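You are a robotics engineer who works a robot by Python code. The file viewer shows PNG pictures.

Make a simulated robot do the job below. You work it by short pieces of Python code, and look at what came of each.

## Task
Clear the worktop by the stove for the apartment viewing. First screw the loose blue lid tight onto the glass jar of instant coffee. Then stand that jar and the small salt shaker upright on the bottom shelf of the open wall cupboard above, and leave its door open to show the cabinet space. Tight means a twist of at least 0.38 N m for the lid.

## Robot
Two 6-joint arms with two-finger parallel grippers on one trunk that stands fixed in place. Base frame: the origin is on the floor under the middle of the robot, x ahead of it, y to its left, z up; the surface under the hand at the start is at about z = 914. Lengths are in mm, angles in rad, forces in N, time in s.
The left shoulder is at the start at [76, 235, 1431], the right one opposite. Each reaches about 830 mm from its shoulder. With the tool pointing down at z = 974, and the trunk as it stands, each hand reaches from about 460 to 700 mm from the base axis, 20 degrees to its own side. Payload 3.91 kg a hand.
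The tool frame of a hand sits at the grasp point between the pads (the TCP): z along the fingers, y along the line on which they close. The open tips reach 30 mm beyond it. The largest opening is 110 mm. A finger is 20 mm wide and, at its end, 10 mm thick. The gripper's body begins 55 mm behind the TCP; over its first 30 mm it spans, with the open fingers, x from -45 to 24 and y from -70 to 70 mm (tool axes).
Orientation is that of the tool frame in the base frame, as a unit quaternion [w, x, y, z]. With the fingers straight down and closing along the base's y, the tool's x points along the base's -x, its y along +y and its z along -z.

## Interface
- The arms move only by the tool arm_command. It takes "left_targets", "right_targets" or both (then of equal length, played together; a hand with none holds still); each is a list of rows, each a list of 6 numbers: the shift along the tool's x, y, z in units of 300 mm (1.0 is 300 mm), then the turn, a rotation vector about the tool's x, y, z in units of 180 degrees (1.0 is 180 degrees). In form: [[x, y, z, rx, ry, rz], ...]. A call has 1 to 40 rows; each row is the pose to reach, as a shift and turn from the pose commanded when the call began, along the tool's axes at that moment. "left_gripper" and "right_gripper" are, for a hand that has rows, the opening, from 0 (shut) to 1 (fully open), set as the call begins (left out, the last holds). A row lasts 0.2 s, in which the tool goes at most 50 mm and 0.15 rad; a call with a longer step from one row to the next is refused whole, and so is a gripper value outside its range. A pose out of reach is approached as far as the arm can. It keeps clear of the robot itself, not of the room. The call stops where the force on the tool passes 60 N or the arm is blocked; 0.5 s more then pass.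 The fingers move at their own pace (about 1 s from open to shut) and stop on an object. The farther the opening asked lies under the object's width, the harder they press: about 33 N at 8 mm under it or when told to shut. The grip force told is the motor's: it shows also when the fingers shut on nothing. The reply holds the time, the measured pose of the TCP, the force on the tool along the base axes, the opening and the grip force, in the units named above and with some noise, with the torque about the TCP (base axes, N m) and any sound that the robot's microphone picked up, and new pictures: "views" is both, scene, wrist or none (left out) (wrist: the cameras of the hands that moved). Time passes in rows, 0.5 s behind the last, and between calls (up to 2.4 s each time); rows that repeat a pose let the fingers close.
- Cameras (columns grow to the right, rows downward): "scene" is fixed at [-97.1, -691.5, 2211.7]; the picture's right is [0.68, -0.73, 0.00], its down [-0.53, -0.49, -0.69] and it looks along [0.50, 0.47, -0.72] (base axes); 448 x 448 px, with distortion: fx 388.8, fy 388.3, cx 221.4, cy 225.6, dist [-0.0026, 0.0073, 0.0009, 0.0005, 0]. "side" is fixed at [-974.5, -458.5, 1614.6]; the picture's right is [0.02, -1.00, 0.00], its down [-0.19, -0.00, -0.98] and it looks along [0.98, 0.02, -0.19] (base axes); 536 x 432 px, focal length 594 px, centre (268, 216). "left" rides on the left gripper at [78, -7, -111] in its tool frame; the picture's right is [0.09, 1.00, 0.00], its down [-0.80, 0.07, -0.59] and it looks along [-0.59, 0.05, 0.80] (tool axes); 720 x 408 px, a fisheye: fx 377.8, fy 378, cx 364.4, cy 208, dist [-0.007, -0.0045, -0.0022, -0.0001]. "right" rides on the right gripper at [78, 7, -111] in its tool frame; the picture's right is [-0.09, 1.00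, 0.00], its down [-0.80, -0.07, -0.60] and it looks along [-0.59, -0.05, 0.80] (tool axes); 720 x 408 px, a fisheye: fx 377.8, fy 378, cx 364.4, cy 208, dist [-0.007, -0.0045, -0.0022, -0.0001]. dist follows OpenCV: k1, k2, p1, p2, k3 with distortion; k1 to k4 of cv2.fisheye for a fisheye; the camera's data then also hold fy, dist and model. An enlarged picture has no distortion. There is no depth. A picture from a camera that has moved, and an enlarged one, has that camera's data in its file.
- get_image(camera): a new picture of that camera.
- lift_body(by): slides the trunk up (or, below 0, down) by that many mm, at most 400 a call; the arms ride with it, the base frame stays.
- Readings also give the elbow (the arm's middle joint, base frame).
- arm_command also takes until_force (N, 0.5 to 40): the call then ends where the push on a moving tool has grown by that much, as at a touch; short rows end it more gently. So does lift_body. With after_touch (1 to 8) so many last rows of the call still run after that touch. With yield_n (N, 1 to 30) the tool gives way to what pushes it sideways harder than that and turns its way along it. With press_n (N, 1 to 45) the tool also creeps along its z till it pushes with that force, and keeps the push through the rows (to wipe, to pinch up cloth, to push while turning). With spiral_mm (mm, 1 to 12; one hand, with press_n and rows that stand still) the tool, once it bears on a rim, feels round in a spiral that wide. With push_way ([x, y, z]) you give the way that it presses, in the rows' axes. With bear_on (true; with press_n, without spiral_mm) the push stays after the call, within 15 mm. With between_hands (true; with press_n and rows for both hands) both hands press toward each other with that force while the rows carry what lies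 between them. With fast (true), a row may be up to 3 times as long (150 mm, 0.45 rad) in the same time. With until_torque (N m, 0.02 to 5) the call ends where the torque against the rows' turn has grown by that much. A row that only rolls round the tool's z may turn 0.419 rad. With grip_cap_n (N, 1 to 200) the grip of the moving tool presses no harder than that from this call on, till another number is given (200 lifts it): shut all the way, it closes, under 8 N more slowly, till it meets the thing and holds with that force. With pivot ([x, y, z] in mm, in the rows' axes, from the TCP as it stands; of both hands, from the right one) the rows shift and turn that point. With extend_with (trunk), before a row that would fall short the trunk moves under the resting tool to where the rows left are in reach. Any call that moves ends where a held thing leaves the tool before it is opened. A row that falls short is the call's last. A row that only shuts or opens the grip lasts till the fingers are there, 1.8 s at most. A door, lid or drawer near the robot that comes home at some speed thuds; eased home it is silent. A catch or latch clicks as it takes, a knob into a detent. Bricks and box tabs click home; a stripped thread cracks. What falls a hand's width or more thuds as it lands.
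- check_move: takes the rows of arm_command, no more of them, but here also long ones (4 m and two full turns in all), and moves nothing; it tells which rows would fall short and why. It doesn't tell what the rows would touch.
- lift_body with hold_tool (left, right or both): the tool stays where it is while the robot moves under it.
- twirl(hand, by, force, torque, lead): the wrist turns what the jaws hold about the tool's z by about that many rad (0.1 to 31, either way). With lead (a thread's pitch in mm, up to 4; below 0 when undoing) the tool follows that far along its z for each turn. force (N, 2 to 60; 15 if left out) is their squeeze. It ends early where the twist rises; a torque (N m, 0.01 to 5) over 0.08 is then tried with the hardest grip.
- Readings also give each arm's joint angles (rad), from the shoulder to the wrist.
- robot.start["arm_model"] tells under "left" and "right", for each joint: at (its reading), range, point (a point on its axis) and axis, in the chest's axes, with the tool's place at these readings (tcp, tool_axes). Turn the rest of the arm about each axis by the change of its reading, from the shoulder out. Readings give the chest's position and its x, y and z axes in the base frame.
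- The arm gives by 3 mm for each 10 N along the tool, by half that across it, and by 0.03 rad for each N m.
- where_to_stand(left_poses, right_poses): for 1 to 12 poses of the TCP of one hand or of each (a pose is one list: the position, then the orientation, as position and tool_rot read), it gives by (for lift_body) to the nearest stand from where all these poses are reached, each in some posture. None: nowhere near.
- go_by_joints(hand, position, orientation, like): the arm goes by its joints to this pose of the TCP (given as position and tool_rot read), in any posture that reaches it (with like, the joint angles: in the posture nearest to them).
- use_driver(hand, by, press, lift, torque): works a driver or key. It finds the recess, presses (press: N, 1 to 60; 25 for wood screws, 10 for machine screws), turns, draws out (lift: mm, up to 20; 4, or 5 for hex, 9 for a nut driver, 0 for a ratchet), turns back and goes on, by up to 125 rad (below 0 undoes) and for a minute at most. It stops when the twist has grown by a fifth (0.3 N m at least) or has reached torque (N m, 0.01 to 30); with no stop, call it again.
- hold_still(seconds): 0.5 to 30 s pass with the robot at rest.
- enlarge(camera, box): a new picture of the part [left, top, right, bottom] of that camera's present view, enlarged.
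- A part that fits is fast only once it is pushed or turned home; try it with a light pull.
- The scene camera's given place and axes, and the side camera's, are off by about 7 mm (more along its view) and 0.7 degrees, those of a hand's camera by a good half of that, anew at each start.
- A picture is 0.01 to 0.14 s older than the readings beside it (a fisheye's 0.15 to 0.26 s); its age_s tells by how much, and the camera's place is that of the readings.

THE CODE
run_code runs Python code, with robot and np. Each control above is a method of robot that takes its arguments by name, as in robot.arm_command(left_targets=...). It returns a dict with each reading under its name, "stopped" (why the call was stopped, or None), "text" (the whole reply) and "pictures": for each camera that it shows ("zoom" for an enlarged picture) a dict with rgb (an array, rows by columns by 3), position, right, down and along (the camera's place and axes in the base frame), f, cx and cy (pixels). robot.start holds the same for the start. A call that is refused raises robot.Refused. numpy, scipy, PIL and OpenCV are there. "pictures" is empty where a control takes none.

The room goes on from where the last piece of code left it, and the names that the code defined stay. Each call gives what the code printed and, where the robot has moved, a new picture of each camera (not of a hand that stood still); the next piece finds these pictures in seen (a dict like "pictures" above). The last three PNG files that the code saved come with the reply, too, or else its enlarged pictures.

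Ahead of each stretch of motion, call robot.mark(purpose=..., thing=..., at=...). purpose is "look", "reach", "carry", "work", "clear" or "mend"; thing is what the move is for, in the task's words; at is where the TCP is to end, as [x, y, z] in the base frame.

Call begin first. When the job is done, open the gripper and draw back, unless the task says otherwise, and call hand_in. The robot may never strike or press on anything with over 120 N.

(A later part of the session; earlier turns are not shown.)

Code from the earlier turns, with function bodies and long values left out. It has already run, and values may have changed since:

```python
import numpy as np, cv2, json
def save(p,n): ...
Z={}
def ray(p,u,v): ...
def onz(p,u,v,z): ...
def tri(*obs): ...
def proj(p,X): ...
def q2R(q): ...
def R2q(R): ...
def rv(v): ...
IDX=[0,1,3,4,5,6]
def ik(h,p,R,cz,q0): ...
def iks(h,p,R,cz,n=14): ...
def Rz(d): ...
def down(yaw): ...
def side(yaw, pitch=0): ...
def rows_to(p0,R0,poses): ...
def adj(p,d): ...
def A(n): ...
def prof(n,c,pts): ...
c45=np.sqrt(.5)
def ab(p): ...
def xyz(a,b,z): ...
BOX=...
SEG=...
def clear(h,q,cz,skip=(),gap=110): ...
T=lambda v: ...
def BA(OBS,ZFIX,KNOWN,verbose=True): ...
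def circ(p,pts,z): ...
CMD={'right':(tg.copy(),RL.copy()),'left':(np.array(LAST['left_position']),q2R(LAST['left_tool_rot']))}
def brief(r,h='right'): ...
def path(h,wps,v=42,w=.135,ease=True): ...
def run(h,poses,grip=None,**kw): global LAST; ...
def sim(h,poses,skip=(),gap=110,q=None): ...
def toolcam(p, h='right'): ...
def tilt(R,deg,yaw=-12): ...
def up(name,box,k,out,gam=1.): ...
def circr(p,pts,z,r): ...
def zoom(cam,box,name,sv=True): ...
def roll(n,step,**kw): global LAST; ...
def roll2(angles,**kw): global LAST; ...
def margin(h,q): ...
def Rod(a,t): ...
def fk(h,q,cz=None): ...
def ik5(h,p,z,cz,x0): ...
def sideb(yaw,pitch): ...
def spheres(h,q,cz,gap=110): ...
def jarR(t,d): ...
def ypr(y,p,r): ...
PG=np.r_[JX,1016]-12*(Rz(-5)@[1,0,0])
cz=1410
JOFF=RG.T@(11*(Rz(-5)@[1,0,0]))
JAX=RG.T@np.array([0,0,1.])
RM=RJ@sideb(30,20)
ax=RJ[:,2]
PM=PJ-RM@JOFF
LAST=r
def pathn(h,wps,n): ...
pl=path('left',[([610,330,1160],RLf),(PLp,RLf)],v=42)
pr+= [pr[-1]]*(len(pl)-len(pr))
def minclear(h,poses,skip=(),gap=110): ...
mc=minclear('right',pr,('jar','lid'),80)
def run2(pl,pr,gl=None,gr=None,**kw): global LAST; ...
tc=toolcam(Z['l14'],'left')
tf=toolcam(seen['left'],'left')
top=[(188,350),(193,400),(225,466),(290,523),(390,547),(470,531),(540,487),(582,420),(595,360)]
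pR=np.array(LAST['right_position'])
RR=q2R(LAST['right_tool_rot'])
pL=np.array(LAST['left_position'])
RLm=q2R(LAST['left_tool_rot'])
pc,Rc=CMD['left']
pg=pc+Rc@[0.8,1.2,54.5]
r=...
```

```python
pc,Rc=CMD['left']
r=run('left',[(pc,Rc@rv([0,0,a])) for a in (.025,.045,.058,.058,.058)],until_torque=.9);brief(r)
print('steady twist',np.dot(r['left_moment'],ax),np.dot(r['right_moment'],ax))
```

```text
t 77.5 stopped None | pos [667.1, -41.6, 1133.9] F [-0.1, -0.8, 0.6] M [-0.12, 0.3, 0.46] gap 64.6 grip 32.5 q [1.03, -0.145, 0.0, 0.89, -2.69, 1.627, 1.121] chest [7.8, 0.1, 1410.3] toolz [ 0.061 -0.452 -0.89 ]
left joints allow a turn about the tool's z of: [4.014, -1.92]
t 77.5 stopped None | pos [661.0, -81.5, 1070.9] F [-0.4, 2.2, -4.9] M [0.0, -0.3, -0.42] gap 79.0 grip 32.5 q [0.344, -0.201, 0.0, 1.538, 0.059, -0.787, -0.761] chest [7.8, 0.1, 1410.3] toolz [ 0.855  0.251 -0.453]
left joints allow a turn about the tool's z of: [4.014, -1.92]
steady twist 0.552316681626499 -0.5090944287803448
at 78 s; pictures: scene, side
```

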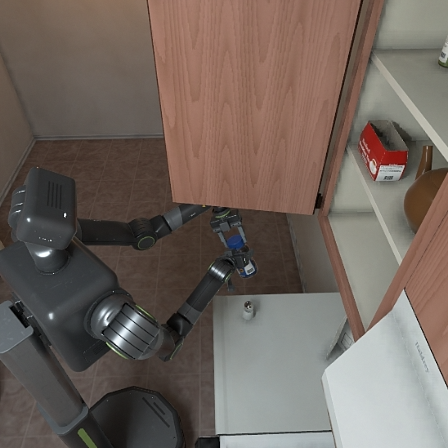

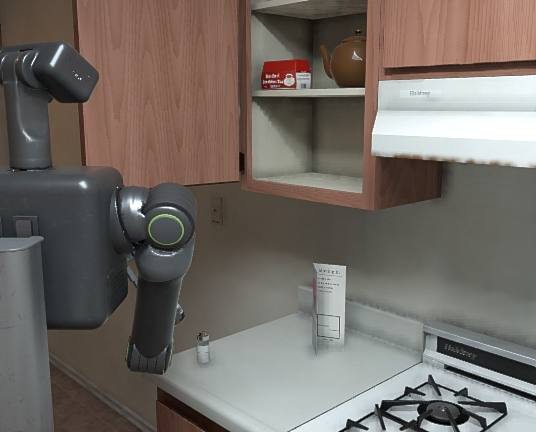

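```python
zoom('side',[235,75,395,215],'s16')
def ona(p,u,v,a):
    o,d=ray(p,u,v);n=np.array([c45,-c45,0]);return ab(o+d*(a-o@n)/(d@n))[0].round(1)
print('LR',ona(A('s2'),376,340,754),'shelf2 top/bot',ona(A('s2'),382,72,775),ona(A('s2'),382,88,775),ona(A('s2'),250,90,775))
def jarclear(p,R,pts):
    C=ab(np.array([p+R@o for o,_ in pts]));r=np.array([x for _,x in pts]);out=[]
    for k,(lo,hi) in BOX.items(): out.append((round((np.linalg.norm(np.maximum(np.maximum(np.array(lo)-C,C-np.array(hi)),0),axis=1)-r).min()),k))
    for k,(a,b,z0,z1,rr) in SEG.items():
        a=np.array(a,float);b=np.array(b,float);t=np.clip((C[:,:2]-a)@(b-a)/((b-a)@(b-a)),0,1)
        dh=np.maximum(np.linalg.norm(C[:,:2]-a-t[:,None]*(b-a),axis=1)-rr,0);dz=np.maximum(np.maximum(z0-C[:,2],C[:,2]-z1),0);out.append((round((np.hypot(dh,dz)-r).min()),k))
    return sorted(out)[:2]
SEG.pop('jar');SEG.pop('lid')
e1=JOFF/np.linalg.norm(JOFF);e2=np.cross(JAX,e1)
JP=[(JOFF+h*JAX+rr*(np.cos(t)*e1+np.sin(t)*e2),0) for h,rr in((-101,40),(-75,40),(-45,38),(-15,40),(10,40),(40,33),(64,33)) for t in np.linspace(0,6.28,13)]
RC=sideb(-25,20);PC=xyz(875,160,1510)-RC@JOFF
wpr=[([655,-215,1140],jarR(8,98)@sideb(12,19)),(xyz(650,195,1300),sideb(-10,17)),(xyz(672,120,1480),sideb(-23,18)),(xyz(725,115,1524),RC),(PC,RC)]
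pr=[CMD['right']]*5+path('right',wpr,v=41);print(len(pr))
q=np.array(LAST['right_joint angles'])
for p,R in pr[4:]:
    q,e=ik('right',p,R,cz,q);print(ab(p)[0].round(),q[IDX].round(2),round(e,1),clear('right',q,cz,(),80)[:2],jarclear(p,R,JP))
pc,Rc=CMD['left']
pl=[CMD['left']]*2+path('left',[(pc+50*ax,Rc),([635,80,1180],Rc),([590,230,1150],Rc)],v=34);pl+=[pl[-1]]*(len(pr)-len(pl))
print(minclear('left',pl));print(robot.check_move(left_targets=rows_to(*CMD['left'],pl),right_targets=rows_to(*CMD['right'],pr))['text'])
```

```text
LR [ 754.  -138.8 1399.9] shelf2 top/bot [ 775.  -120.5 1646.2] [ 775.  -121.  1631.7] [ 775.    45.  1631.4]
24
[ 524.  410. 1070.] [ 0.36 -0.18  1.51  0.11 -0.8  -0.78] 0.0 [(46, 'shaker', 'cam'), (114, 'counter', 'cam')] [(68, 'counter'), (105, 'shaker')]
[ 539.  394. 1077.] [ 0.35 -0.13  1.55  0.14 -0.8  -0.72] 0.0 [(40, 'shaker', 'cam'), (117, 'counter', 'cam')] [(68, 'counter'), (93, 'shaker')]
[ 568.  364. 1095.] [ 0.33 -0.05  1.62  0.19 -0.8  -0.57] 0.0 [(41, 'shaker', 'cam'), (125, 'counter', 'cam')] [(74, 'shaker'), (77, 'counter')]
[ 594.  336. 1116.] [ 0.32  0.04  1.69  0.21 -0.81 -0.4 ] 0.0 [(54, 'shaker', 'cam'), (130, 'counter', 'upper')] [(66, 'shaker'), (96, 'counter')]
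[ 615.  311. 1140.] [ 0.31  0.12  1.75  0.21 -0.82 -0.21] 0.0 [(73, 'shaker', 'cam'), (124, 'counter', 'upper')] [(72, 'shaker'), (121, 'counter')]
[ 630.  286. 1169.] [ 0.32  0.18  1.83  0.15 -0.89 -0.06] 0.0 [(103, 'shaker', 'cam'), (122, 'counter', 'upper')] [(86, 'shaker'), (150, 'counter')]
[ 638.  260. 1202.] [ 0.33  0.24  1.94  0.1  -1.    0.09] 0.0 [(122, 'stove', 'upper'), (123, 'counter', 'upper')] [(112, 'shaker'), (122, 'cupL')]
[ 643.  233. 1239.] [ 0.35  0.31  2.04  0.07 -1.13  0.23] 0.0 [(110, 'door', 'body'), (123, 'cupbot', 'body')] [(88, 'door'), (92, 'cupbot')]
[ 647.  208. 1277.] [ 0.39  0.4   2.13  0.05 -1.28  0.35] 0.0 [(97, 'cupbot', 'finger'), (97, 'door', 'body')] [(65, 'door'), (69, 'cupbot')]
[ 652.  187. 1315.] [ 0.46  0.49  2.19  0.07 -1.42  0.45] 0.0 [(67, 'cupbot', 'finger'), (87, 'door', 'finger')] [(60, 'cupbot'), (67, 'door')]
[ 655.  169. 1356.] [ 0.55  0.59  2.23  0.12 -1.56  0.53] 0.0 [(47, 'cupbot', 'finger'), (72, 'door', 'finger')] [(48, 'cupbot'), (79, 'door')]
[ 657.  152. 1399.] [ 0.65  0.69  2.25  0.19 -1.7   0.59] 0.0 [(45, 'cupbot', 'finger'), (78, 'door', 'finger')] [(45, 'cupbot'), (91, 'door')]
[ 661.  136. 1440.] [ 0.76  0.78  2.24  0.25 -1.81  0.63] 0.0 [(54, 'cupbot', 'finger'), (92, 'door', 'finger')] [(39, 'cupbot'), (106, 'cupL')]
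[ 671.  122. 1477.] [ 0.85  0.85  2.19  0.31 -1.88  0.64] 0.0 [(76, 'cupbot', 'finger'), (105, 'door', 'finger')] [(28, 'cupbot'), (96, 'shelf2')]
[ 698.  114. 1512.] [ 0.95  0.91  2.06  0.37 -1.86  0.61] 0.0 [(99, 'cupbot', 'finger'), (100, 'shelf2', 'body')] [(15, 'cupbot'), (53, 'shelf2')]
[ 736.  116. 1524.] [ 0.99  0.91  1.91  0.36 -1.78  0.55] 0.0 [(61, 'shelf2', 'body'), (88, 'cupL', 'finger')] [(26, 'cupbot'), (37, 'shelf2')]
[ 775.  123. 1523.] [ 1.01  0.9   1.76  0.34 -1.66  0.49] 0.0 [(36, 'shelf2', 'body'), (80, 'cupL', 'finger')] [(25, 'cupbot'), (38, 'shelf2')]
[ 817.  136. 1519.] [ 1.05  0.86  1.59  0.3  -1.53  0.42] 0.0 [(31, 'shelf2', 'body'), (68, 'cupL', 'finger')] [(21, 'cupbot'), (42, 'shelf2')]
[ 848.  149. 1514.] [ 1.08  0.82  1.44  0.27 -1.42  0.37] 0.0 [(37, 'shelf2', 'body'), (55, 'cupL', 'finger')] [(16, 'cupbot'), (47, 'shelf2')]
[ 865.  156. 1510.] [ 1.11  0.8   1.35  0.25 -1.36  0.35] 0.0 [(33, 'shelf2', 'wrist'), (47, 'cupL', 'finger')] [(12, 'cupbot'), (51, 'shelf2')]
(72, 'door', 'fore')
every row is in reach
at 78 s; pictures: scene, side, s16.png
```

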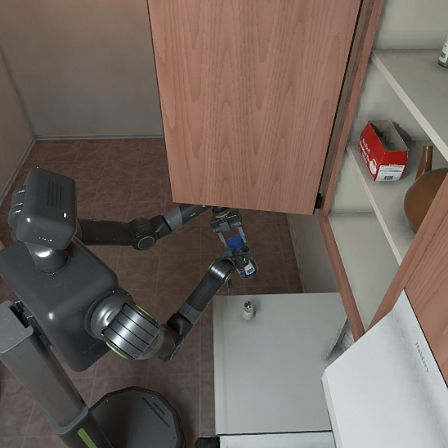

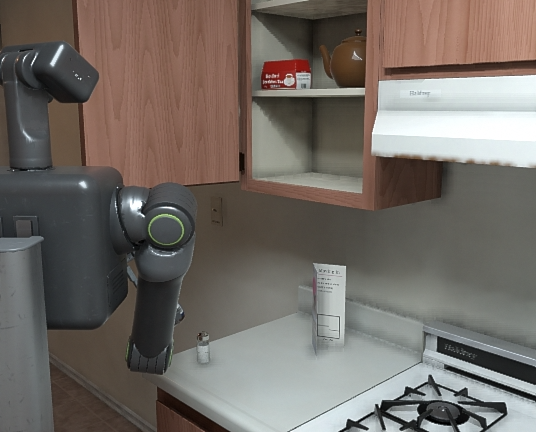

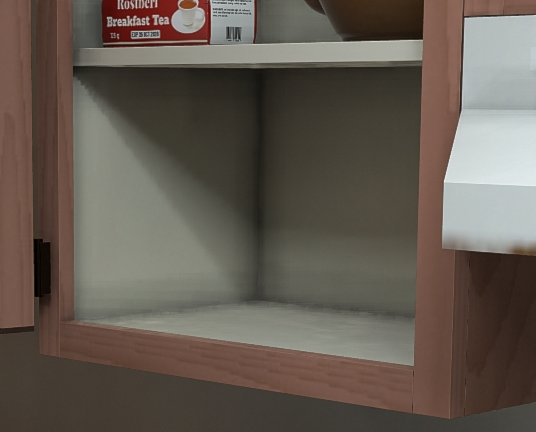

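```python
PC=xyz(875,160,1513)-RC@JOFF
wpr=[([655,-215,1142],jarR(8,98)@sideb(12,19)),(xyz(645,195,1300),sideb(-10,17)),(xyz(662,122,1488),sideb(-23,17)),(xyz(715,115,1531),RC),(PC,RC)]
pr=[CMD['right']]*4+path('right',wpr,v=39)
print(min(jarclear(p,R,JP)[0] for p,R in pr[:-3]),minclear('right',pr,(),80))
pl=[CMD['left']]+path('left',[(pc+50*ax,Rc),([635,80,1180],Rc),([600,200,1160],Rc)],v=34);pl+=[pl[-1]]*(len(pr)-len(pl))
robot.mark(purpose='carry',thing='glass jar of instant coffee',at=(PC-[0,0,15]).tolist())
run2(pl,pr,gl=.82)
zoom('side',[235,75,395,215],'s17');zoom('scene',[300,190,440,330],'c17');zoom('right',[240,40,500,300],'r17');
```

```text
(26, 'cupbot') (27, 'shelf2', 'body')
t 84.2 stopped None | pos [599.4, 198.6, 1160.4] F [-0.3, -1.0, 0.6] M [-0.01, 0.02, 0.0] gap 90.7 grip 0.0 q [0.716, 0.328, 0.0, 1.497, -2.267, 1.979, 1.103] chest [8.0, -0.7, 1410.2] toolz [ 0.063 -0.45  -0.891]
left joints allow a turn about the tool's z of: [4.014, -1.92]
right joints allow a turn about the tool's z of: [2.618, -3.316]
t 84.2 stopped None | pos [711.9, -504.0, 1513.4] F [0.5, -0.5, -4.8] M [0.05, 0.06, 0.02] gap 79.0 grip 33.3 q [1.089, 0.829, 0.0, 1.426, 0.262, -1.41, 0.377] chest [8.0, -0.7, 1410.2] toolz [ 0.85  -0.407 -0.336]
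left joints allow a turn about the tool's z of: [4.014, -1.92]
right joints allow a turn about the tool's z of: [2.618, -3.316]
at 84 s; pictures: scene, right, left, side, s17.png, c17.png, r17.png
```

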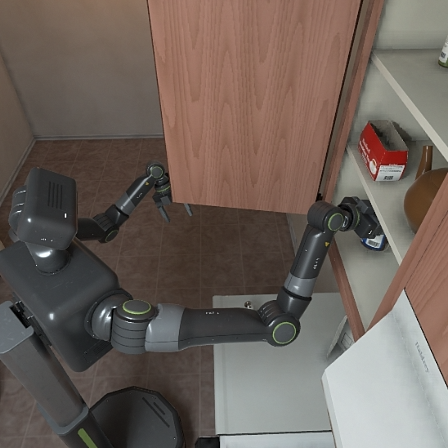

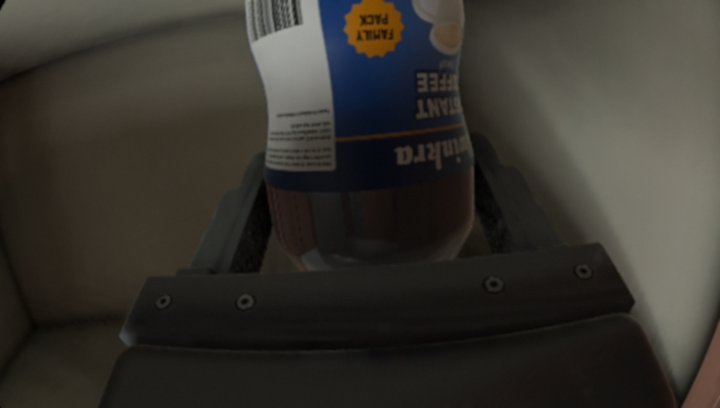

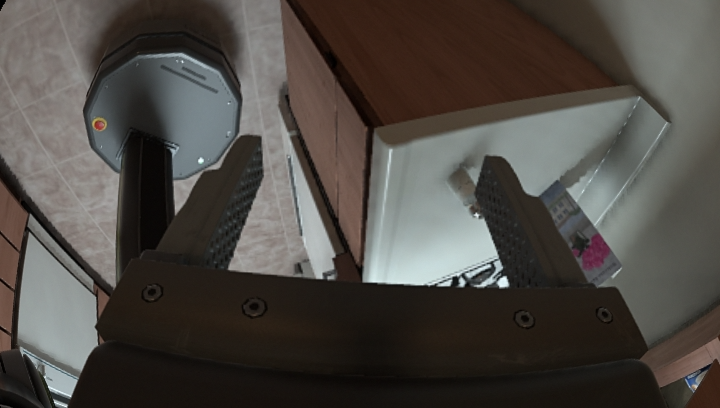

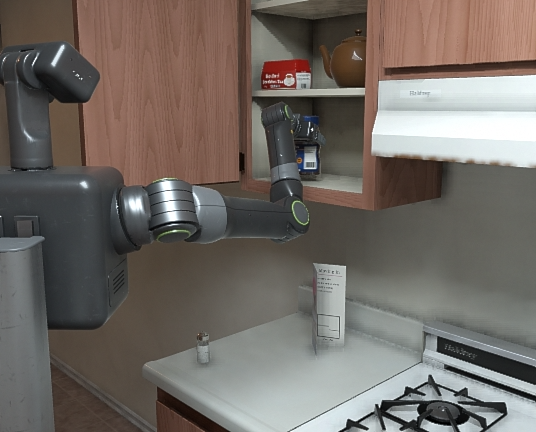

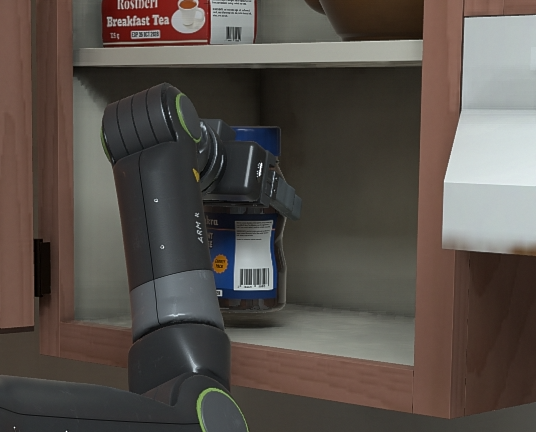

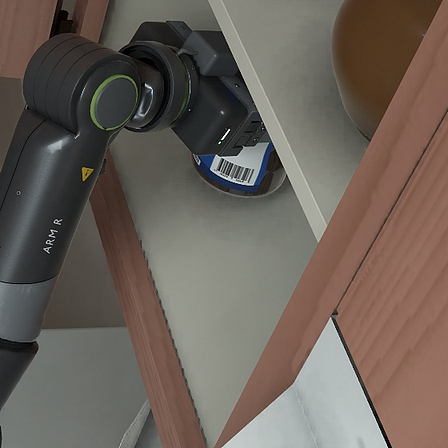

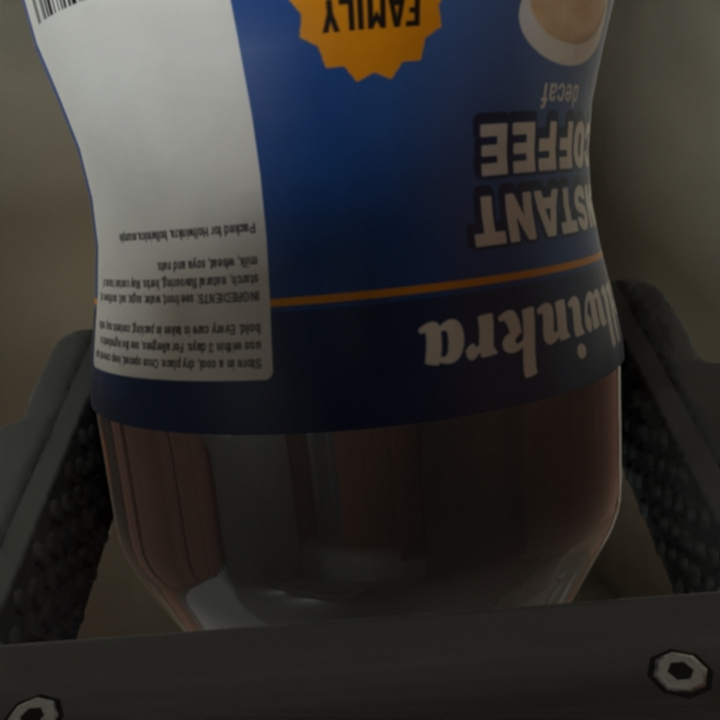

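```python
pc,Rc=CMD['right']
run('right',[(pc-[0,0,d],Rc) for d in (5,10,13,15.5,18,20.5,23,25.5,28)],until_force=4)
pc=CMD['right'][0];CMD['right']=(pc,RC)
SX=np.array([551.5,-225.]);RS=sideb(-3,37);PS=np.r_[SX,914+46]-9*(Rz(-3)@[1,0,0])+[0,0,5];PSp=PS+[-62,3,55]
wps=[(pc-75*(Rz(-25)@[1,0,0])+[0,0,8],RC),(xyz(670,100,1485),sideb(-23,19)),(xyz(600,130,1300),sideb(-14,20)),(xyz(510,175,1110),sideb(-5,31)),(PSp,RS)]
pp=path('right',wps,v=42);sim('right',pp+[(PS,RS)],gap=100)
print(robot.check_move(right_targets=rows_to(*CMD['right'],pp+[(PS,RS)]))['text'])
```

```text
t 86.1 stopped stopped in row 7 (right hand): the force on the tool changed by as much as was asked; the commanded pose now lies on the row's line, as far along as the tool got | pos [711.0, -501.7, 1496.5] F [1.0, 1.4, -2.3] M [0.02, 0.02, 0.0] gap 79.0 grip 33.1 q [1.044, 0.826, 0.0, 1.452, 0.26, -1.393, 0.398] chest [7.9, -0.2, 1410.2] toolz [ 0.848 -0.408 -0.338]
right joints allow a turn about the tool's z of: [2.618, -3.316]
stopped in row 7 (right hand): the force on the tool changed by as much as was asked; the commanded pose now lies on the row's line, as far along as the tool got
[ 692. -494. 1500.] [ 1.02  0.84  1.51  0.29 -1.44  0.41] 0.0 [(51, 'shelf2', 'body'), (54, 'cupL', 'finger')]
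[ 656. -477. 1504.] [ 0.98  0.89  1.68  0.33 -1.55  0.48] 0.0 [(47, 'shelf2', 'body'), (67, 'cupL', 'finger')]
[ 620. -457. 1503.] [ 0.93  0.93  1.85  0.37 -1.66  0.55] 0.0 [(60, 'shelf2', 'body'), (79, 'cupL', 'finger')]
[ 581. -433. 1498.] [ 0.88  0.98  2.03  0.42 -1.76  0.65] 0.0 [(83, 'cupbot', 'finger'), (93, 'shelf2', 'body')]
[ 551. -411. 1489.] [ 0.85  0.99  2.17  0.44 -1.85  0.72] 0.0 [(81, 'cupbot', 'finger'), (117, 'door', 'finger')]
[ 539. -393. 1475.] [ 0.82  0.96  2.25  0.43 -1.89  0.74] 0.0 [(78, 'cupbot', 'finger'), (116, 'door', 'finger')]
[ 532. -378. 1445.] [ 0.74  0.92  2.32  0.4  -1.87  0.75] 0.0 [(68, 'cupbot', 'finger'), (114, 'door', 'finger')]
[ 527. -365. 1404.] [ 0.63  0.84  2.38  0.32 -1.82  0.73] 0.0 [(68, 'cupbot', 'finger'), (111, 'door', 'finger')]
[ 523. -352. 1359.] [ 0.49  0.73  2.42  0.21 -1.74  0.67] 0.0 [(79, 'cupbot', 'finger'), (113, 'door', 'finger')]
[ 518. -338. 1315.] [ 0.37  0.6   2.43  0.1  -1.64  0.58] 0.0 [(104, 'cupbot', 'finger'), (130, 'door', 'finger')]
[ 512. -322. 1278.] [ 0.28  0.46  2.43  0.02 -1.56  0.48] 0.0 [(110, 'stove', 'upper'), (136, 'cupbot', 'finger')]
[ 506. -303. 1243.] [ 0.2   0.32  2.42 -0.04 -1.5   0.36] 0.0 [(88, 'stove', 'upper'), (119, 'counter', 'upper')]
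[ 499. -282. 1209.] [ 0.12  0.17  2.4  -0.09 -1.41  0.24] 0.0 [(91, 'stove', 'upper'), (125, 'counter', 'upper')]
[ 492. -262. 1174.] [ 0.04  0.04  2.36 -0.12 -1.32  0.13] 0.0 [(118, 'stove', 'upper'), (153, 'counter', 'upper')]
[ 487. -246. 1138.] [-0.04 -0.06  2.31 -0.12 -1.21  0.04] 0.0 [(122, 'shaker', 'finger'), (148, 'stove', 'upper')]
[ 484. -235. 1101.] [-0.1  -0.11  2.23 -0.11 -1.12 -0.02] 0.0 [(90, 'shaker', 'finger'), (152, 'counter', 'cam')]
[ 482. -227. 1062.] [-0.13 -0.13  2.15 -0.1  -1.04 -0.04] 0.0 [(63, 'shaker', 'finger'), (121, 'counter', 'cam')]
[ 481. -223. 1034.] [-0.15 -0.14  2.07 -0.09 -0.98 -0.05] 0.0 [(51, 'shaker', 'finger'), (97, 'counter', 'finger')]
[ 481. -222. 1020.] [-0.16 -0.13  2.04 -0.09 -0.96 -0.06] 0.0 [(48, 'shaker', 'finger'), (83, 'counter', 'finger')]
[ 543. -225.  965.] [-0.   -0.06  1.71 -0.11 -0.78  0.06] 0.0 [(21, 'shaker', 'body'), (28, 'counter', 'cam')]
every row is in reach
at 86 s; pictures: scene, right, side
```

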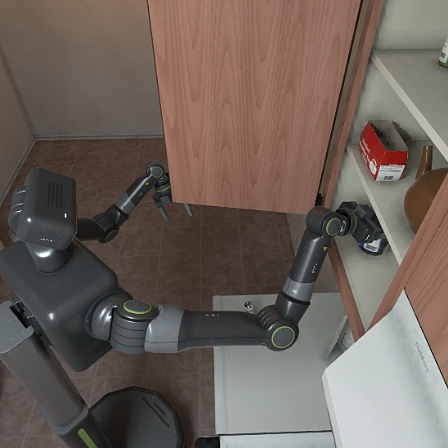

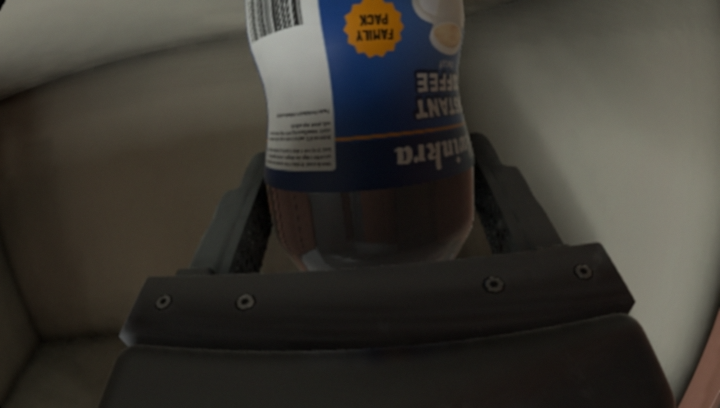

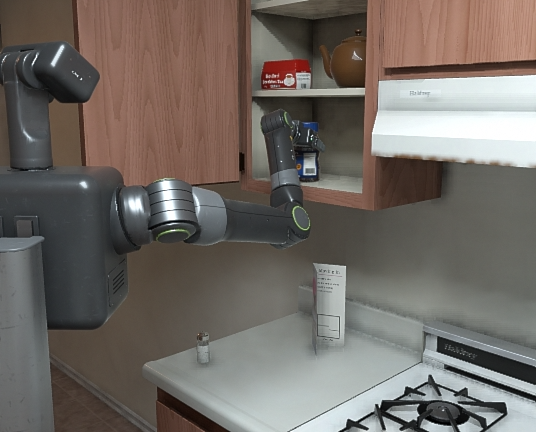

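```python
JARC=pc+RC@JOFF;print(ab(JARC))
robot.mark(purpose='clear',thing='glass jar of instant coffee',at=pc.tolist())
run('right',[CMD['right']],grip=.97)
wps=[(pc-75*(Rz(-25)@[1,0,0])+[0,0,5],RC),(xyz(680,100,1480),sideb(-23,19)),(xyz(630,135,1300),sideb(-14,22)),(xyz(535,170,1115),sideb(-5,32)),(PSp,RS)]
pp=path('right',wps,v=42);mc=minclear('right',pp);print(mc);assert mc[0]>35
robot.mark(purpose='reach',thing='small salt shaker',at=PS.tolist())
run('right',pp)
zoom('side',[235,75,395,215],'s18');zoom('right',[270,0,470,240],'r18');
```

```text
[[ 867.845  151.76  1496.5  ]]
t 87.0 stopped None | pos [711.5, -502.6, 1496.8] F [-0.4, -0.8, -0.2] M [0.02, 0.01, 0.02] gap 106.8 grip 0.0 q [1.042, 0.826, 0.0, 1.454, 0.26, -1.393, 0.4] chest [7.3, -0.6, 1409.4] toolz [ 0.849 -0.406 -0.337]
right joints allow a turn about the tool's z of: [2.618, -3.316]
(42, 'cupbot', 'finger')
t 91.7 stopped None | pos [488.7, -217.9, 1020.1] F [-0.6, -0.3, 0.5] M [0.02, 0.01, -0.04] gap 106.8 grip 0.2 q [-0.145, -0.157, 0.0, 2.021, -0.126, -0.939, -0.04] chest [4.7, 0.3, 1410.8] toolz [ 0.801 -0.058 -0.596]
right joints allow a turn about the tool's z of: [2.967, -2.967]
at 92 s; pictures: scene, right, side, s18.png, r18.png
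```

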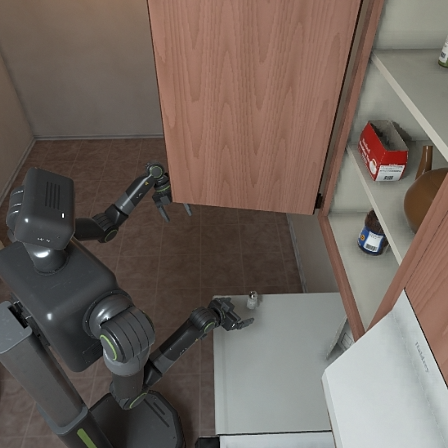

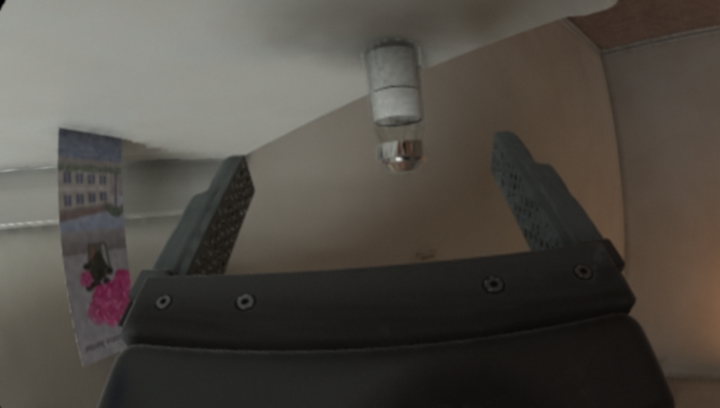

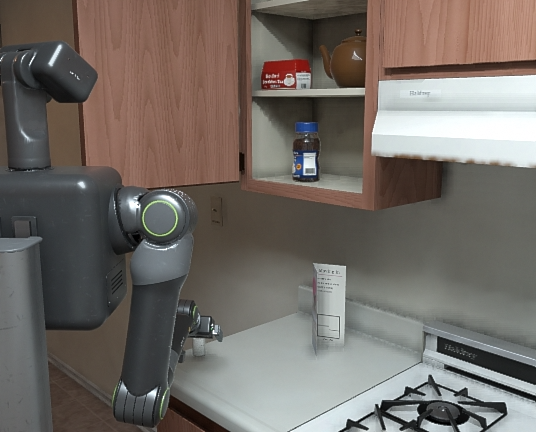

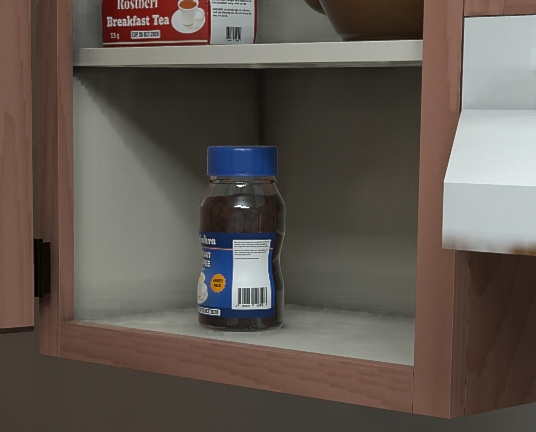

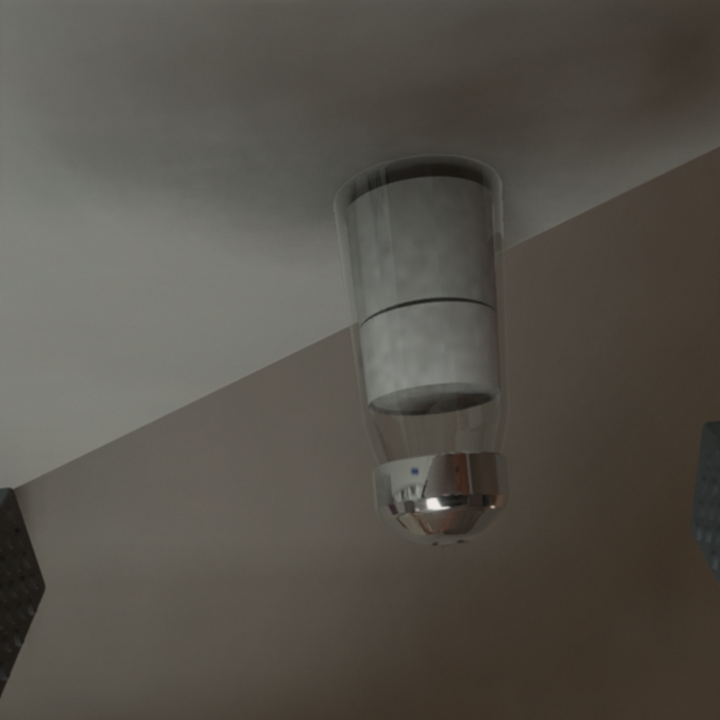

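```python
zoom('side',[180,322,290,410],'s19');zoom('scene',[215,275,290,350],'c19')
g=robot.get_image(camera='left');Z['l19f']=g['pictures']['left'];zoom('left',[400,120,560,260],'l19')
print(circ(A('r18'),[(334,205),(350,180),(385,162),(430,153),(475,158),(500,178)],915))
print(proj(A('r18'),[[551,-225,1001],[551,-225,914]]))
```

```text
(array([ 592.024, -206.341,   19.808]), np.float64(0.49481437198395284))
[[349.494 547.232]
 [313.552 114.544]]
at 92 s; pictures: s19.png, c19.png, l19.png
```

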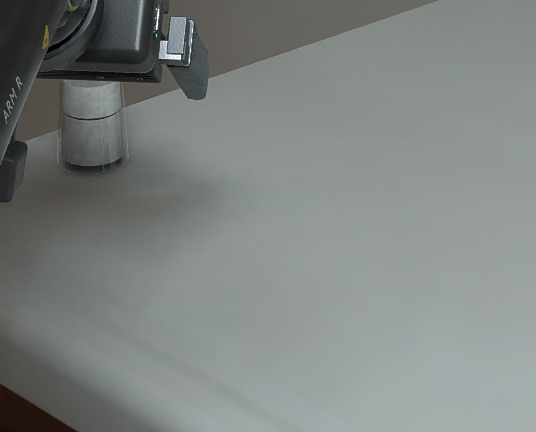

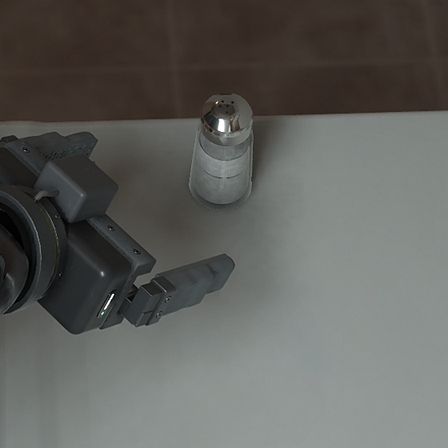

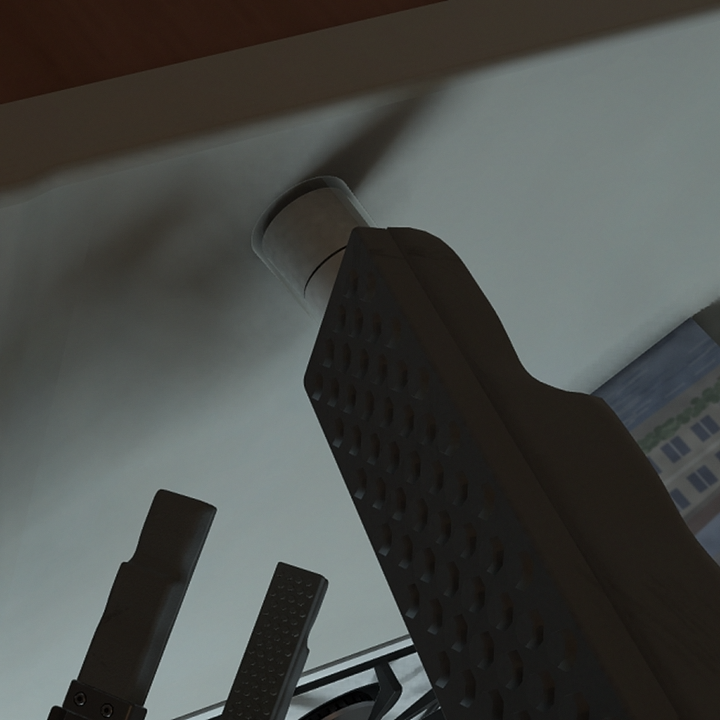

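```python
print(LAST['text'])
print(tri((A('r18'),447,543),(A('c19'),227,105)),onz(A('s19'),93,161,914))
SX=np.array([590.5,-206.5]);RS=sideb(0,37);PS=np.r_[SX,914+51]-9*np.array([1,0,0])
CMD['right']=(np.array(LAST['right_position']),q2R(LAST['right_tool_rot']))
sa=ab([*SX,0])[0];SEG['shaker']=((sa[0],sa[1]),(sa[0],sa[1]+.1),914,1002,19)
pp=path('right',[([535,-208,995],RS),(PS,RS)],v=30);sim('right',pp,gap=75);
```

```text
clock: 91.7
left_position: [599.6, 200.4, 1160.5]
left_tool_rot: [0.231, 0.916, 0.324, -0.047]
left_contact_force: [0.3, -0.1, 0.2]
left_moment: [0.0, -0.04, 0.0]
left_finger_gap: 90.7
left_grasp_force: 0.0
left_joint angles: [0.721, 0.326, 0.0, 1.484, -2.271, 1.976, 1.096]
left_elbow: [337.6, 321.3, 1181.0]
right_position: [488.7, -217.9, 1020.1]
right_tool_rot: [0.449, 0.033, 0.893, -0.016]
right_contact_force: [-0.6, -0.3, 0.5]
right_moment: [0.02, 0.01, -0.04]
right_finger_gap: 106.8
right_grasp_force: 0.2
right_joint angles: [-0.145, -0.157, 0.0, 2.021, -0.126, -0.939, -0.04]
right_elbow: [51.0, -181.1, 1066.0]
right joints allow a turn about the tool's z of: [2.967, -2.967]
trunk travel left (down, up): [-906.0, 34.0]
chest position: [4.7, 0.3, 1410.8]
chest axes: [[1.0, 0.0, -0.0036], [0.0, 1.0, -0.0004], [0.0036, 0.0004, 1.0]]
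(array([ 600.3, -204.8,  998.6]), [1.7, 1.7]) [ 595.729 -205.067  914.   ]
[ 502. -214. 1013.] [-0.1  -0.14  1.96 -0.12 -0.93 -0.03] 0.0 [(49, 'shaker', 'finger'), (76, 'counter', 'finger')]
[ 529. -209.  999.] [-0.03 -0.1   1.85 -0.08 -0.89 -0.03] 0.0 [(32, 'shaker', 'finger'), (62, 'counter', 'cam')]
[ 555. -207.  983.] [ 0.04 -0.08  1.72 -0.07 -0.83 -0.  ] 0.0 [(18, 'shaker', 'finger'), (46, 'counter', 'cam')]
[ 573. -207.  971.] [ 0.08 -0.06  1.63 -0.08 -0.79  0.02] 0.0 [(14, 'shaker', 'finger'), (34, 'counter', 'cam')]
[ 582. -207.  965.] [ 0.11 -0.05  1.58 -0.08 -0.76  0.04] 0.0 [(15, 'shaker', 'finger'), (28, 'counter', 'cam')]
at 92 s; pictures: none, as the robot has not moved
```

```python
SX=np.array([597,-205.5]);PS=np.r_[SX,914+50]-8*np.array([1,0,0])
robot.mark(purpose='reach',thing='small salt shaker',at=PS.tolist())
run('right',path('right',[([538,-207,995],RS),(PS,RS)],v=30),grip=.66)
zoom('right',[250,40,490,290],'r20');zoom('scene',[215,270,290,345],'c20');
```

```text
t 93.2 stopped None | pos [589.1, -206.1, 963.7] F [0.6, -0.1, -0.9] M [0.01, -0.02, 0.01] gap 72.7 grip 0.0 q [0.122, -0.049, 0.0, 1.567, -0.08, -0.759, 0.037] chest [4.7, 0.5, 1410.3] toolz [ 0.799 -0.001 -0.601]
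right joints allow a turn about the tool's z of: [2.967, -2.967]
at 93 s; pictures: scene, right, side, r20.png, c20.png
```

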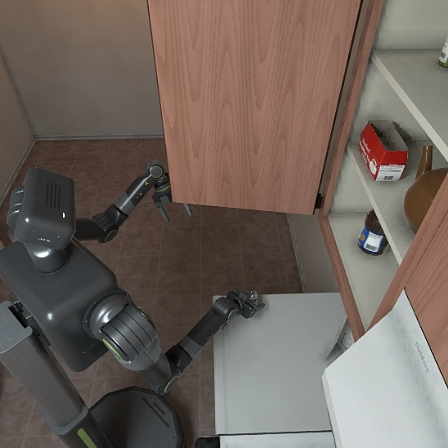

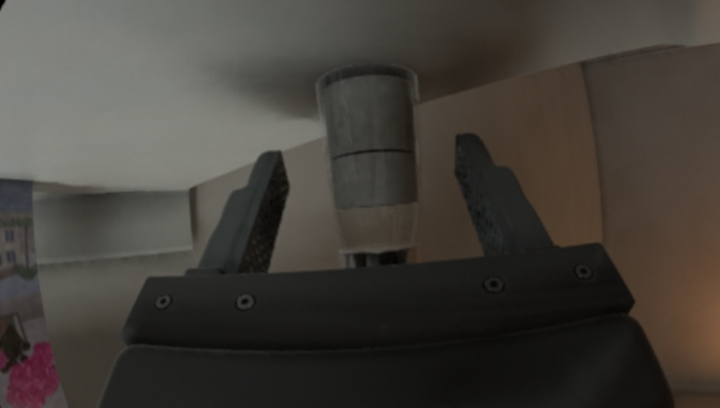

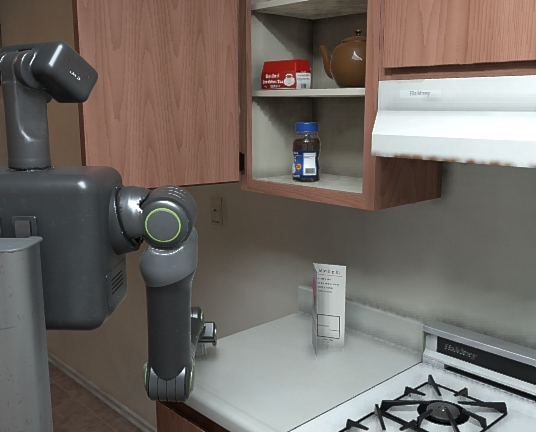

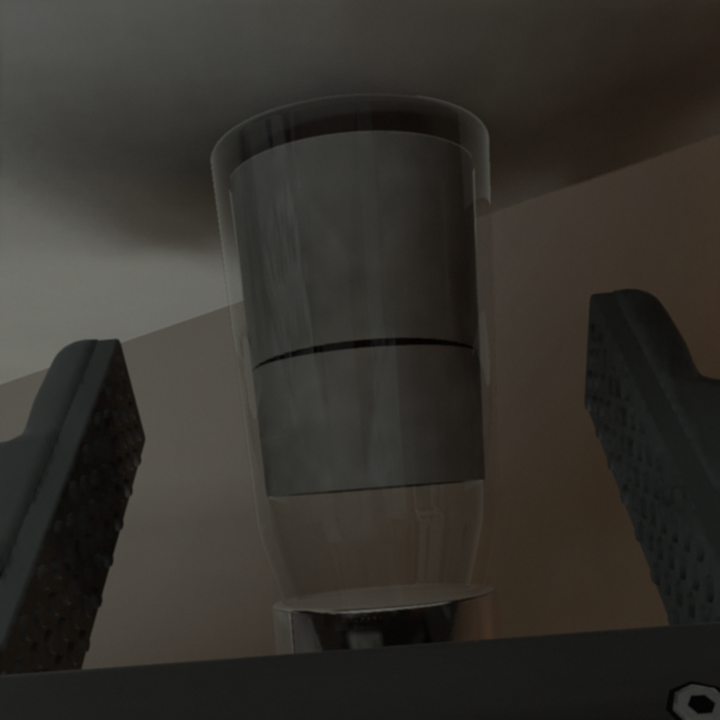

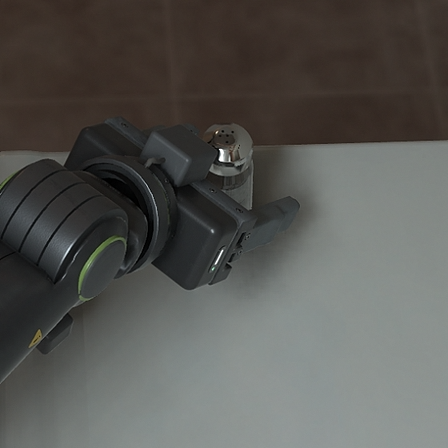

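```python
run('right',[CMD['right']],grip=0,grip_cap_n=22)
SEG.pop('shaker');ja=ab(JARC)[0];SEG['jar']=((ja[0],ja[1]),(ja[0],ja[1]+.1),1396,1561,41);BOX['cupR']=([752,-178,1358],[1070,-135,2200]);BOX['shelf2']=([770,-178,1628],[1070,310,1650])
SOFF=RS.T@np.array([8,0,0.]);SAX=RS.T@np.array([0,0,1.]);e1=SOFF/8;e2=np.cross(SAX,e1)
SP=[(SOFF+h*SAX+20*(np.cos(t)*e1+np.sin(t)*e2),0) for h in(-50,-25,0,38) for t in np.linspace(0,6.28,9)]
RS2=sideb(-32,37);PS2=xyz(868,30,1460)-RS2@SOFF
wps=[(PS+[-3,-8,50],sideb(-1,36)),(xyz(615,190,1170),sideb(-12,30)),(xyz(665,90,1370),sideb(-25,26)),(xyz(682,45,1455),sideb(-30,26)),(xyz(745,25,1482),sideb(-32,32)),(xyz(805,25,1474),RS2),(PS2,RS2)]
pp=path('right',wps,v=42)
q=np.array(LAST['right_joint angles'])
for p,R in pp:
    q,e=ik('right',p,R,cz,q);print(ab(p)[0].round(),q[IDX].round(2),round(e,1),clear('right',q,cz,(),45)[:3],jarclear(p,R,SP)[:1])
print(robot.check_move(right_targets=rows_to(*CMD['right'],pp))['text'])
zoom('right',[250,40,490,290],'r21');
```

```text
t 95.0 stopped None | pos [588.4, -207.0, 966.0] F [-0.1, 0.7, 1.8] M [0.01, -0.01, -0.01] gap 37.4 grip 19.1 q [0.122, -0.049, 0.0, 1.569, -0.08, -0.759, 0.037] chest [4.3, 0.5, 1410.3] toolz [ 0.799  0.003 -0.601]
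right joints allow a turn about the tool's z of: [2.967, -2.967]
[563. 268. 987.] [ 0.13 -0.05  1.63 -0.09 -0.82  0.05] 0.0 [(48, 'counter', 'cam'), (145, 'stove', 'upper'), (262, 'lf1', 'body')] [(23, 'counter')]
[ 568.  259. 1030.] [ 0.14 -0.04  1.76 -0.1  -0.94  0.07] 0.0 [(88, 'counter', 'cam'), (142, 'stove', 'upper'), (255, 'lf1', 'body')] [(65, 'counter')]
[ 578.  244. 1070.] [ 0.15  0.    1.88 -0.11 -1.05  0.13] 0.0 [(124, 'counter', 'cam'), (132, 'stove', 'upper'), (241, 'door', 'body')] [(105, 'counter')]
[ 593.  223. 1108.] [ 0.17  0.07  1.98 -0.11 -1.16  0.19] 0.0 [(117, 'stove', 'upper'), (131, 'counter', 'upper'), (211, 'door', 'body')] [(143, 'counter')]
[ 607.  202. 1146.] [ 0.21  0.17  2.06 -0.09 -1.26  0.27] 0.0 [(103, 'stove', 'upper'), (120, 'counter', 'upper'), (184, 'door', 'body')] [(181, 'counter')]
[ 619.  183. 1185.] [ 0.25  0.27  2.13 -0.06 -1.38  0.35] 0.0 [(101, 'stove', 'upper'), (119, 'counter', 'upper'), (161, 'door', 'body')] [(175, 'cupbot')]
[ 630.  163. 1225.] [ 0.31  0.38  2.19 -0.01 -1.5   0.43] 0.0 [(113, 'stove', 'upper'), (132, 'counter', 'upper'), (143, 'cupbot', 'body')] [(139, 'cupbot')]
[ 640.  144. 1264.] [ 0.37  0.51  2.24  0.06 -1.61  0.53] 0.0 [(122, 'cupbot', 'body'), (133, 'stove', 'upper'), (135, 'door', 'body')] [(107, 'cupbot')]
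[ 650.  124. 1304.] [ 0.44  0.65  2.27  0.15 -1.71  0.63] 0.0 [(89, 'cupbot', 'finger'), (138, 'door', 'body'), (149, 'cupL', 'finger')] [(84, 'cupbot')]
[ 659.  104. 1343.] [ 0.51  0.8   2.28  0.26 -1.78  0.73] 0.0 [(60, 'cupbot', 'finger'), (146, 'cupL', 'finger'), (149, 'door', 'finger')] [(69, 'cupbot')]
[ 667.   84. 1383.] [ 0.58  0.95  2.28  0.38 -1.82  0.82] 0.0 [(47, 'cupbot', 'finger'), (145, 'jar', 'finger'), (156, 'cupL', 'finger')] [(54, 'cupbot')]
[ 672.   62. 1426.] [ 0.66  1.1   2.26  0.53 -1.86  0.9 ] 0.0 [(47, 'cupbot', 'finger'), (122, 'hood', 'fore'), (143, 'cupR', 'upper')] [(45, 'cupbot')]
[ 685.   42. 1458.] [ 0.72  1.22  2.19  0.64 -1.85  0.93] 0.0 [(56, 'cupbot', 'finger'), (82, 'hood', 'fore'), (137, 'cupR', 'body')] [(36, 'cupbot')]
[ 725.   29. 1479.] [ 0.78  1.26  2.01  0.71 -1.81  0.83] 0.0 [(57, 'hood', 'fore'), (61, 'cupbot', 'finger'), (100, 'shelf2', 'body')] [(34, 'cupbot')]
[ 769.   23. 1480.] [ 0.84  1.21  1.81  0.69 -1.77  0.69] 0.0 [(56, 'hood', 'fore'), (61, 'cupbot', 'finger'), (68, 'shelf2', 'body')] [(33, 'cupbot')]
[ 814.   25. 1472.] [ 0.9   1.14  1.61  0.63 -1.72  0.54] 0.0 [(52, 'cupbot', 'finger'), (52, 'jar', 'finger'), (62, 'shelf2', 'wrist')] [(25, 'cupbot')]
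[ 845.   27. 1465.] [ 0.93  1.1   1.48  0.58 -1.65  0.46] 0.0 [(41, 'jar', 'finger'), (45, 'cupbot', 'finger'), (48, 'shelf2', 'wrist')] [(18, 'cupbot')]
[ 860.   28. 1460.] [ 0.95  1.08  1.42  0.55 -1.61  0.43] 0.0 [(39, 'jar', 'finger'), (40, 'cupbot', 'finger'), (43, 'shelf2', 'wrist')] [(13, 'cupbot')]
every row is in reach
at 95 s; pictures: scene, right, side, r21.png
```

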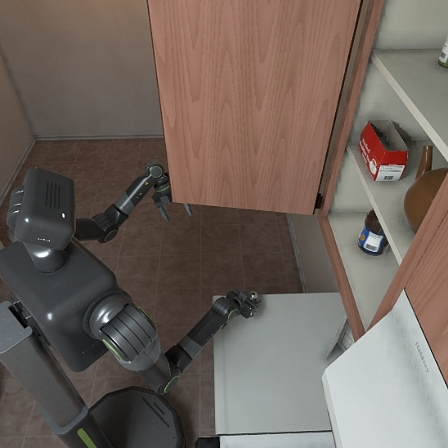

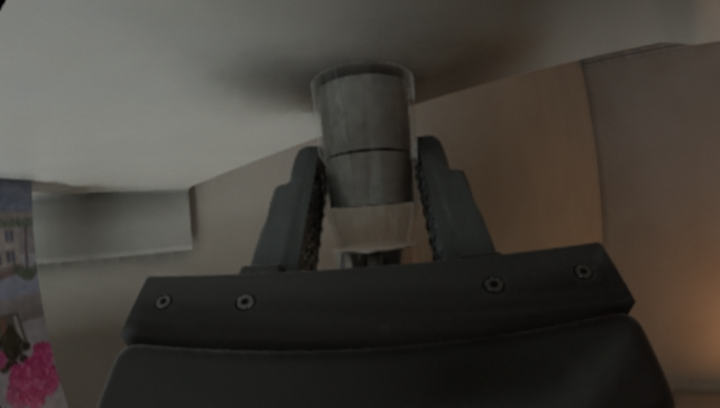

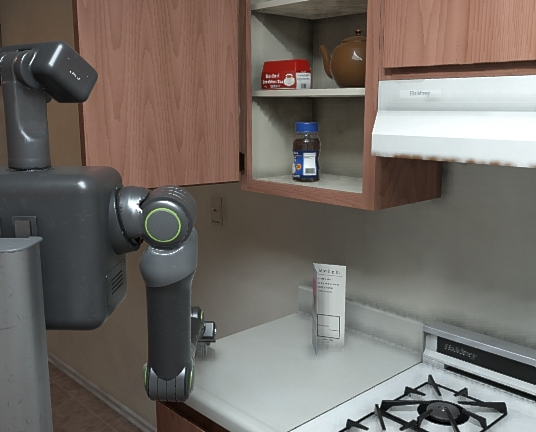

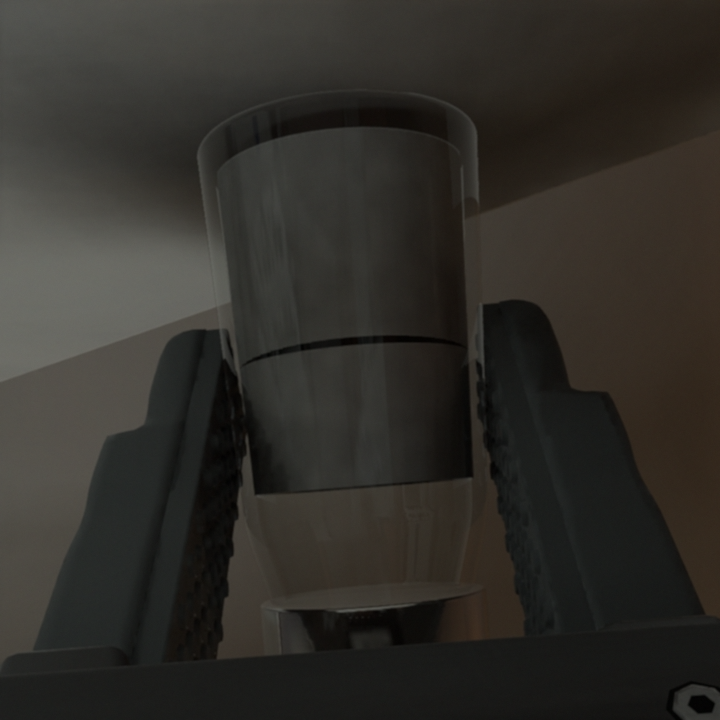

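```python
robot.mark(purpose='carry',thing='small salt shaker',at=(PS2-[0,0,14]).tolist())
run('right',path('right',wps,v=38))
zoom('right',[250,40,490,290],'r22');zoom('side',[235,75,395,215],'s22');zoom('scene',[300,190,440,330],'c22');
```

```text
t 100.1 stopped None | pos [631.1, -589.7, 1459.0] F [1.0, 0.2, -1.2] M [0.0, 0.01, -0.01] gap 37.4 grip 19.3 q [0.946, 1.087, 0.0, 1.429, 0.564, -1.607, 0.431] chest [6.3, -0.8, 1410.4] toolz [ 0.679 -0.42  -0.602]
right joints allow a turn about the tool's z of: [2.443, -3.316]
at 100 s; pictures: scene, right, side, r22.png, s22.png, c22.png
```

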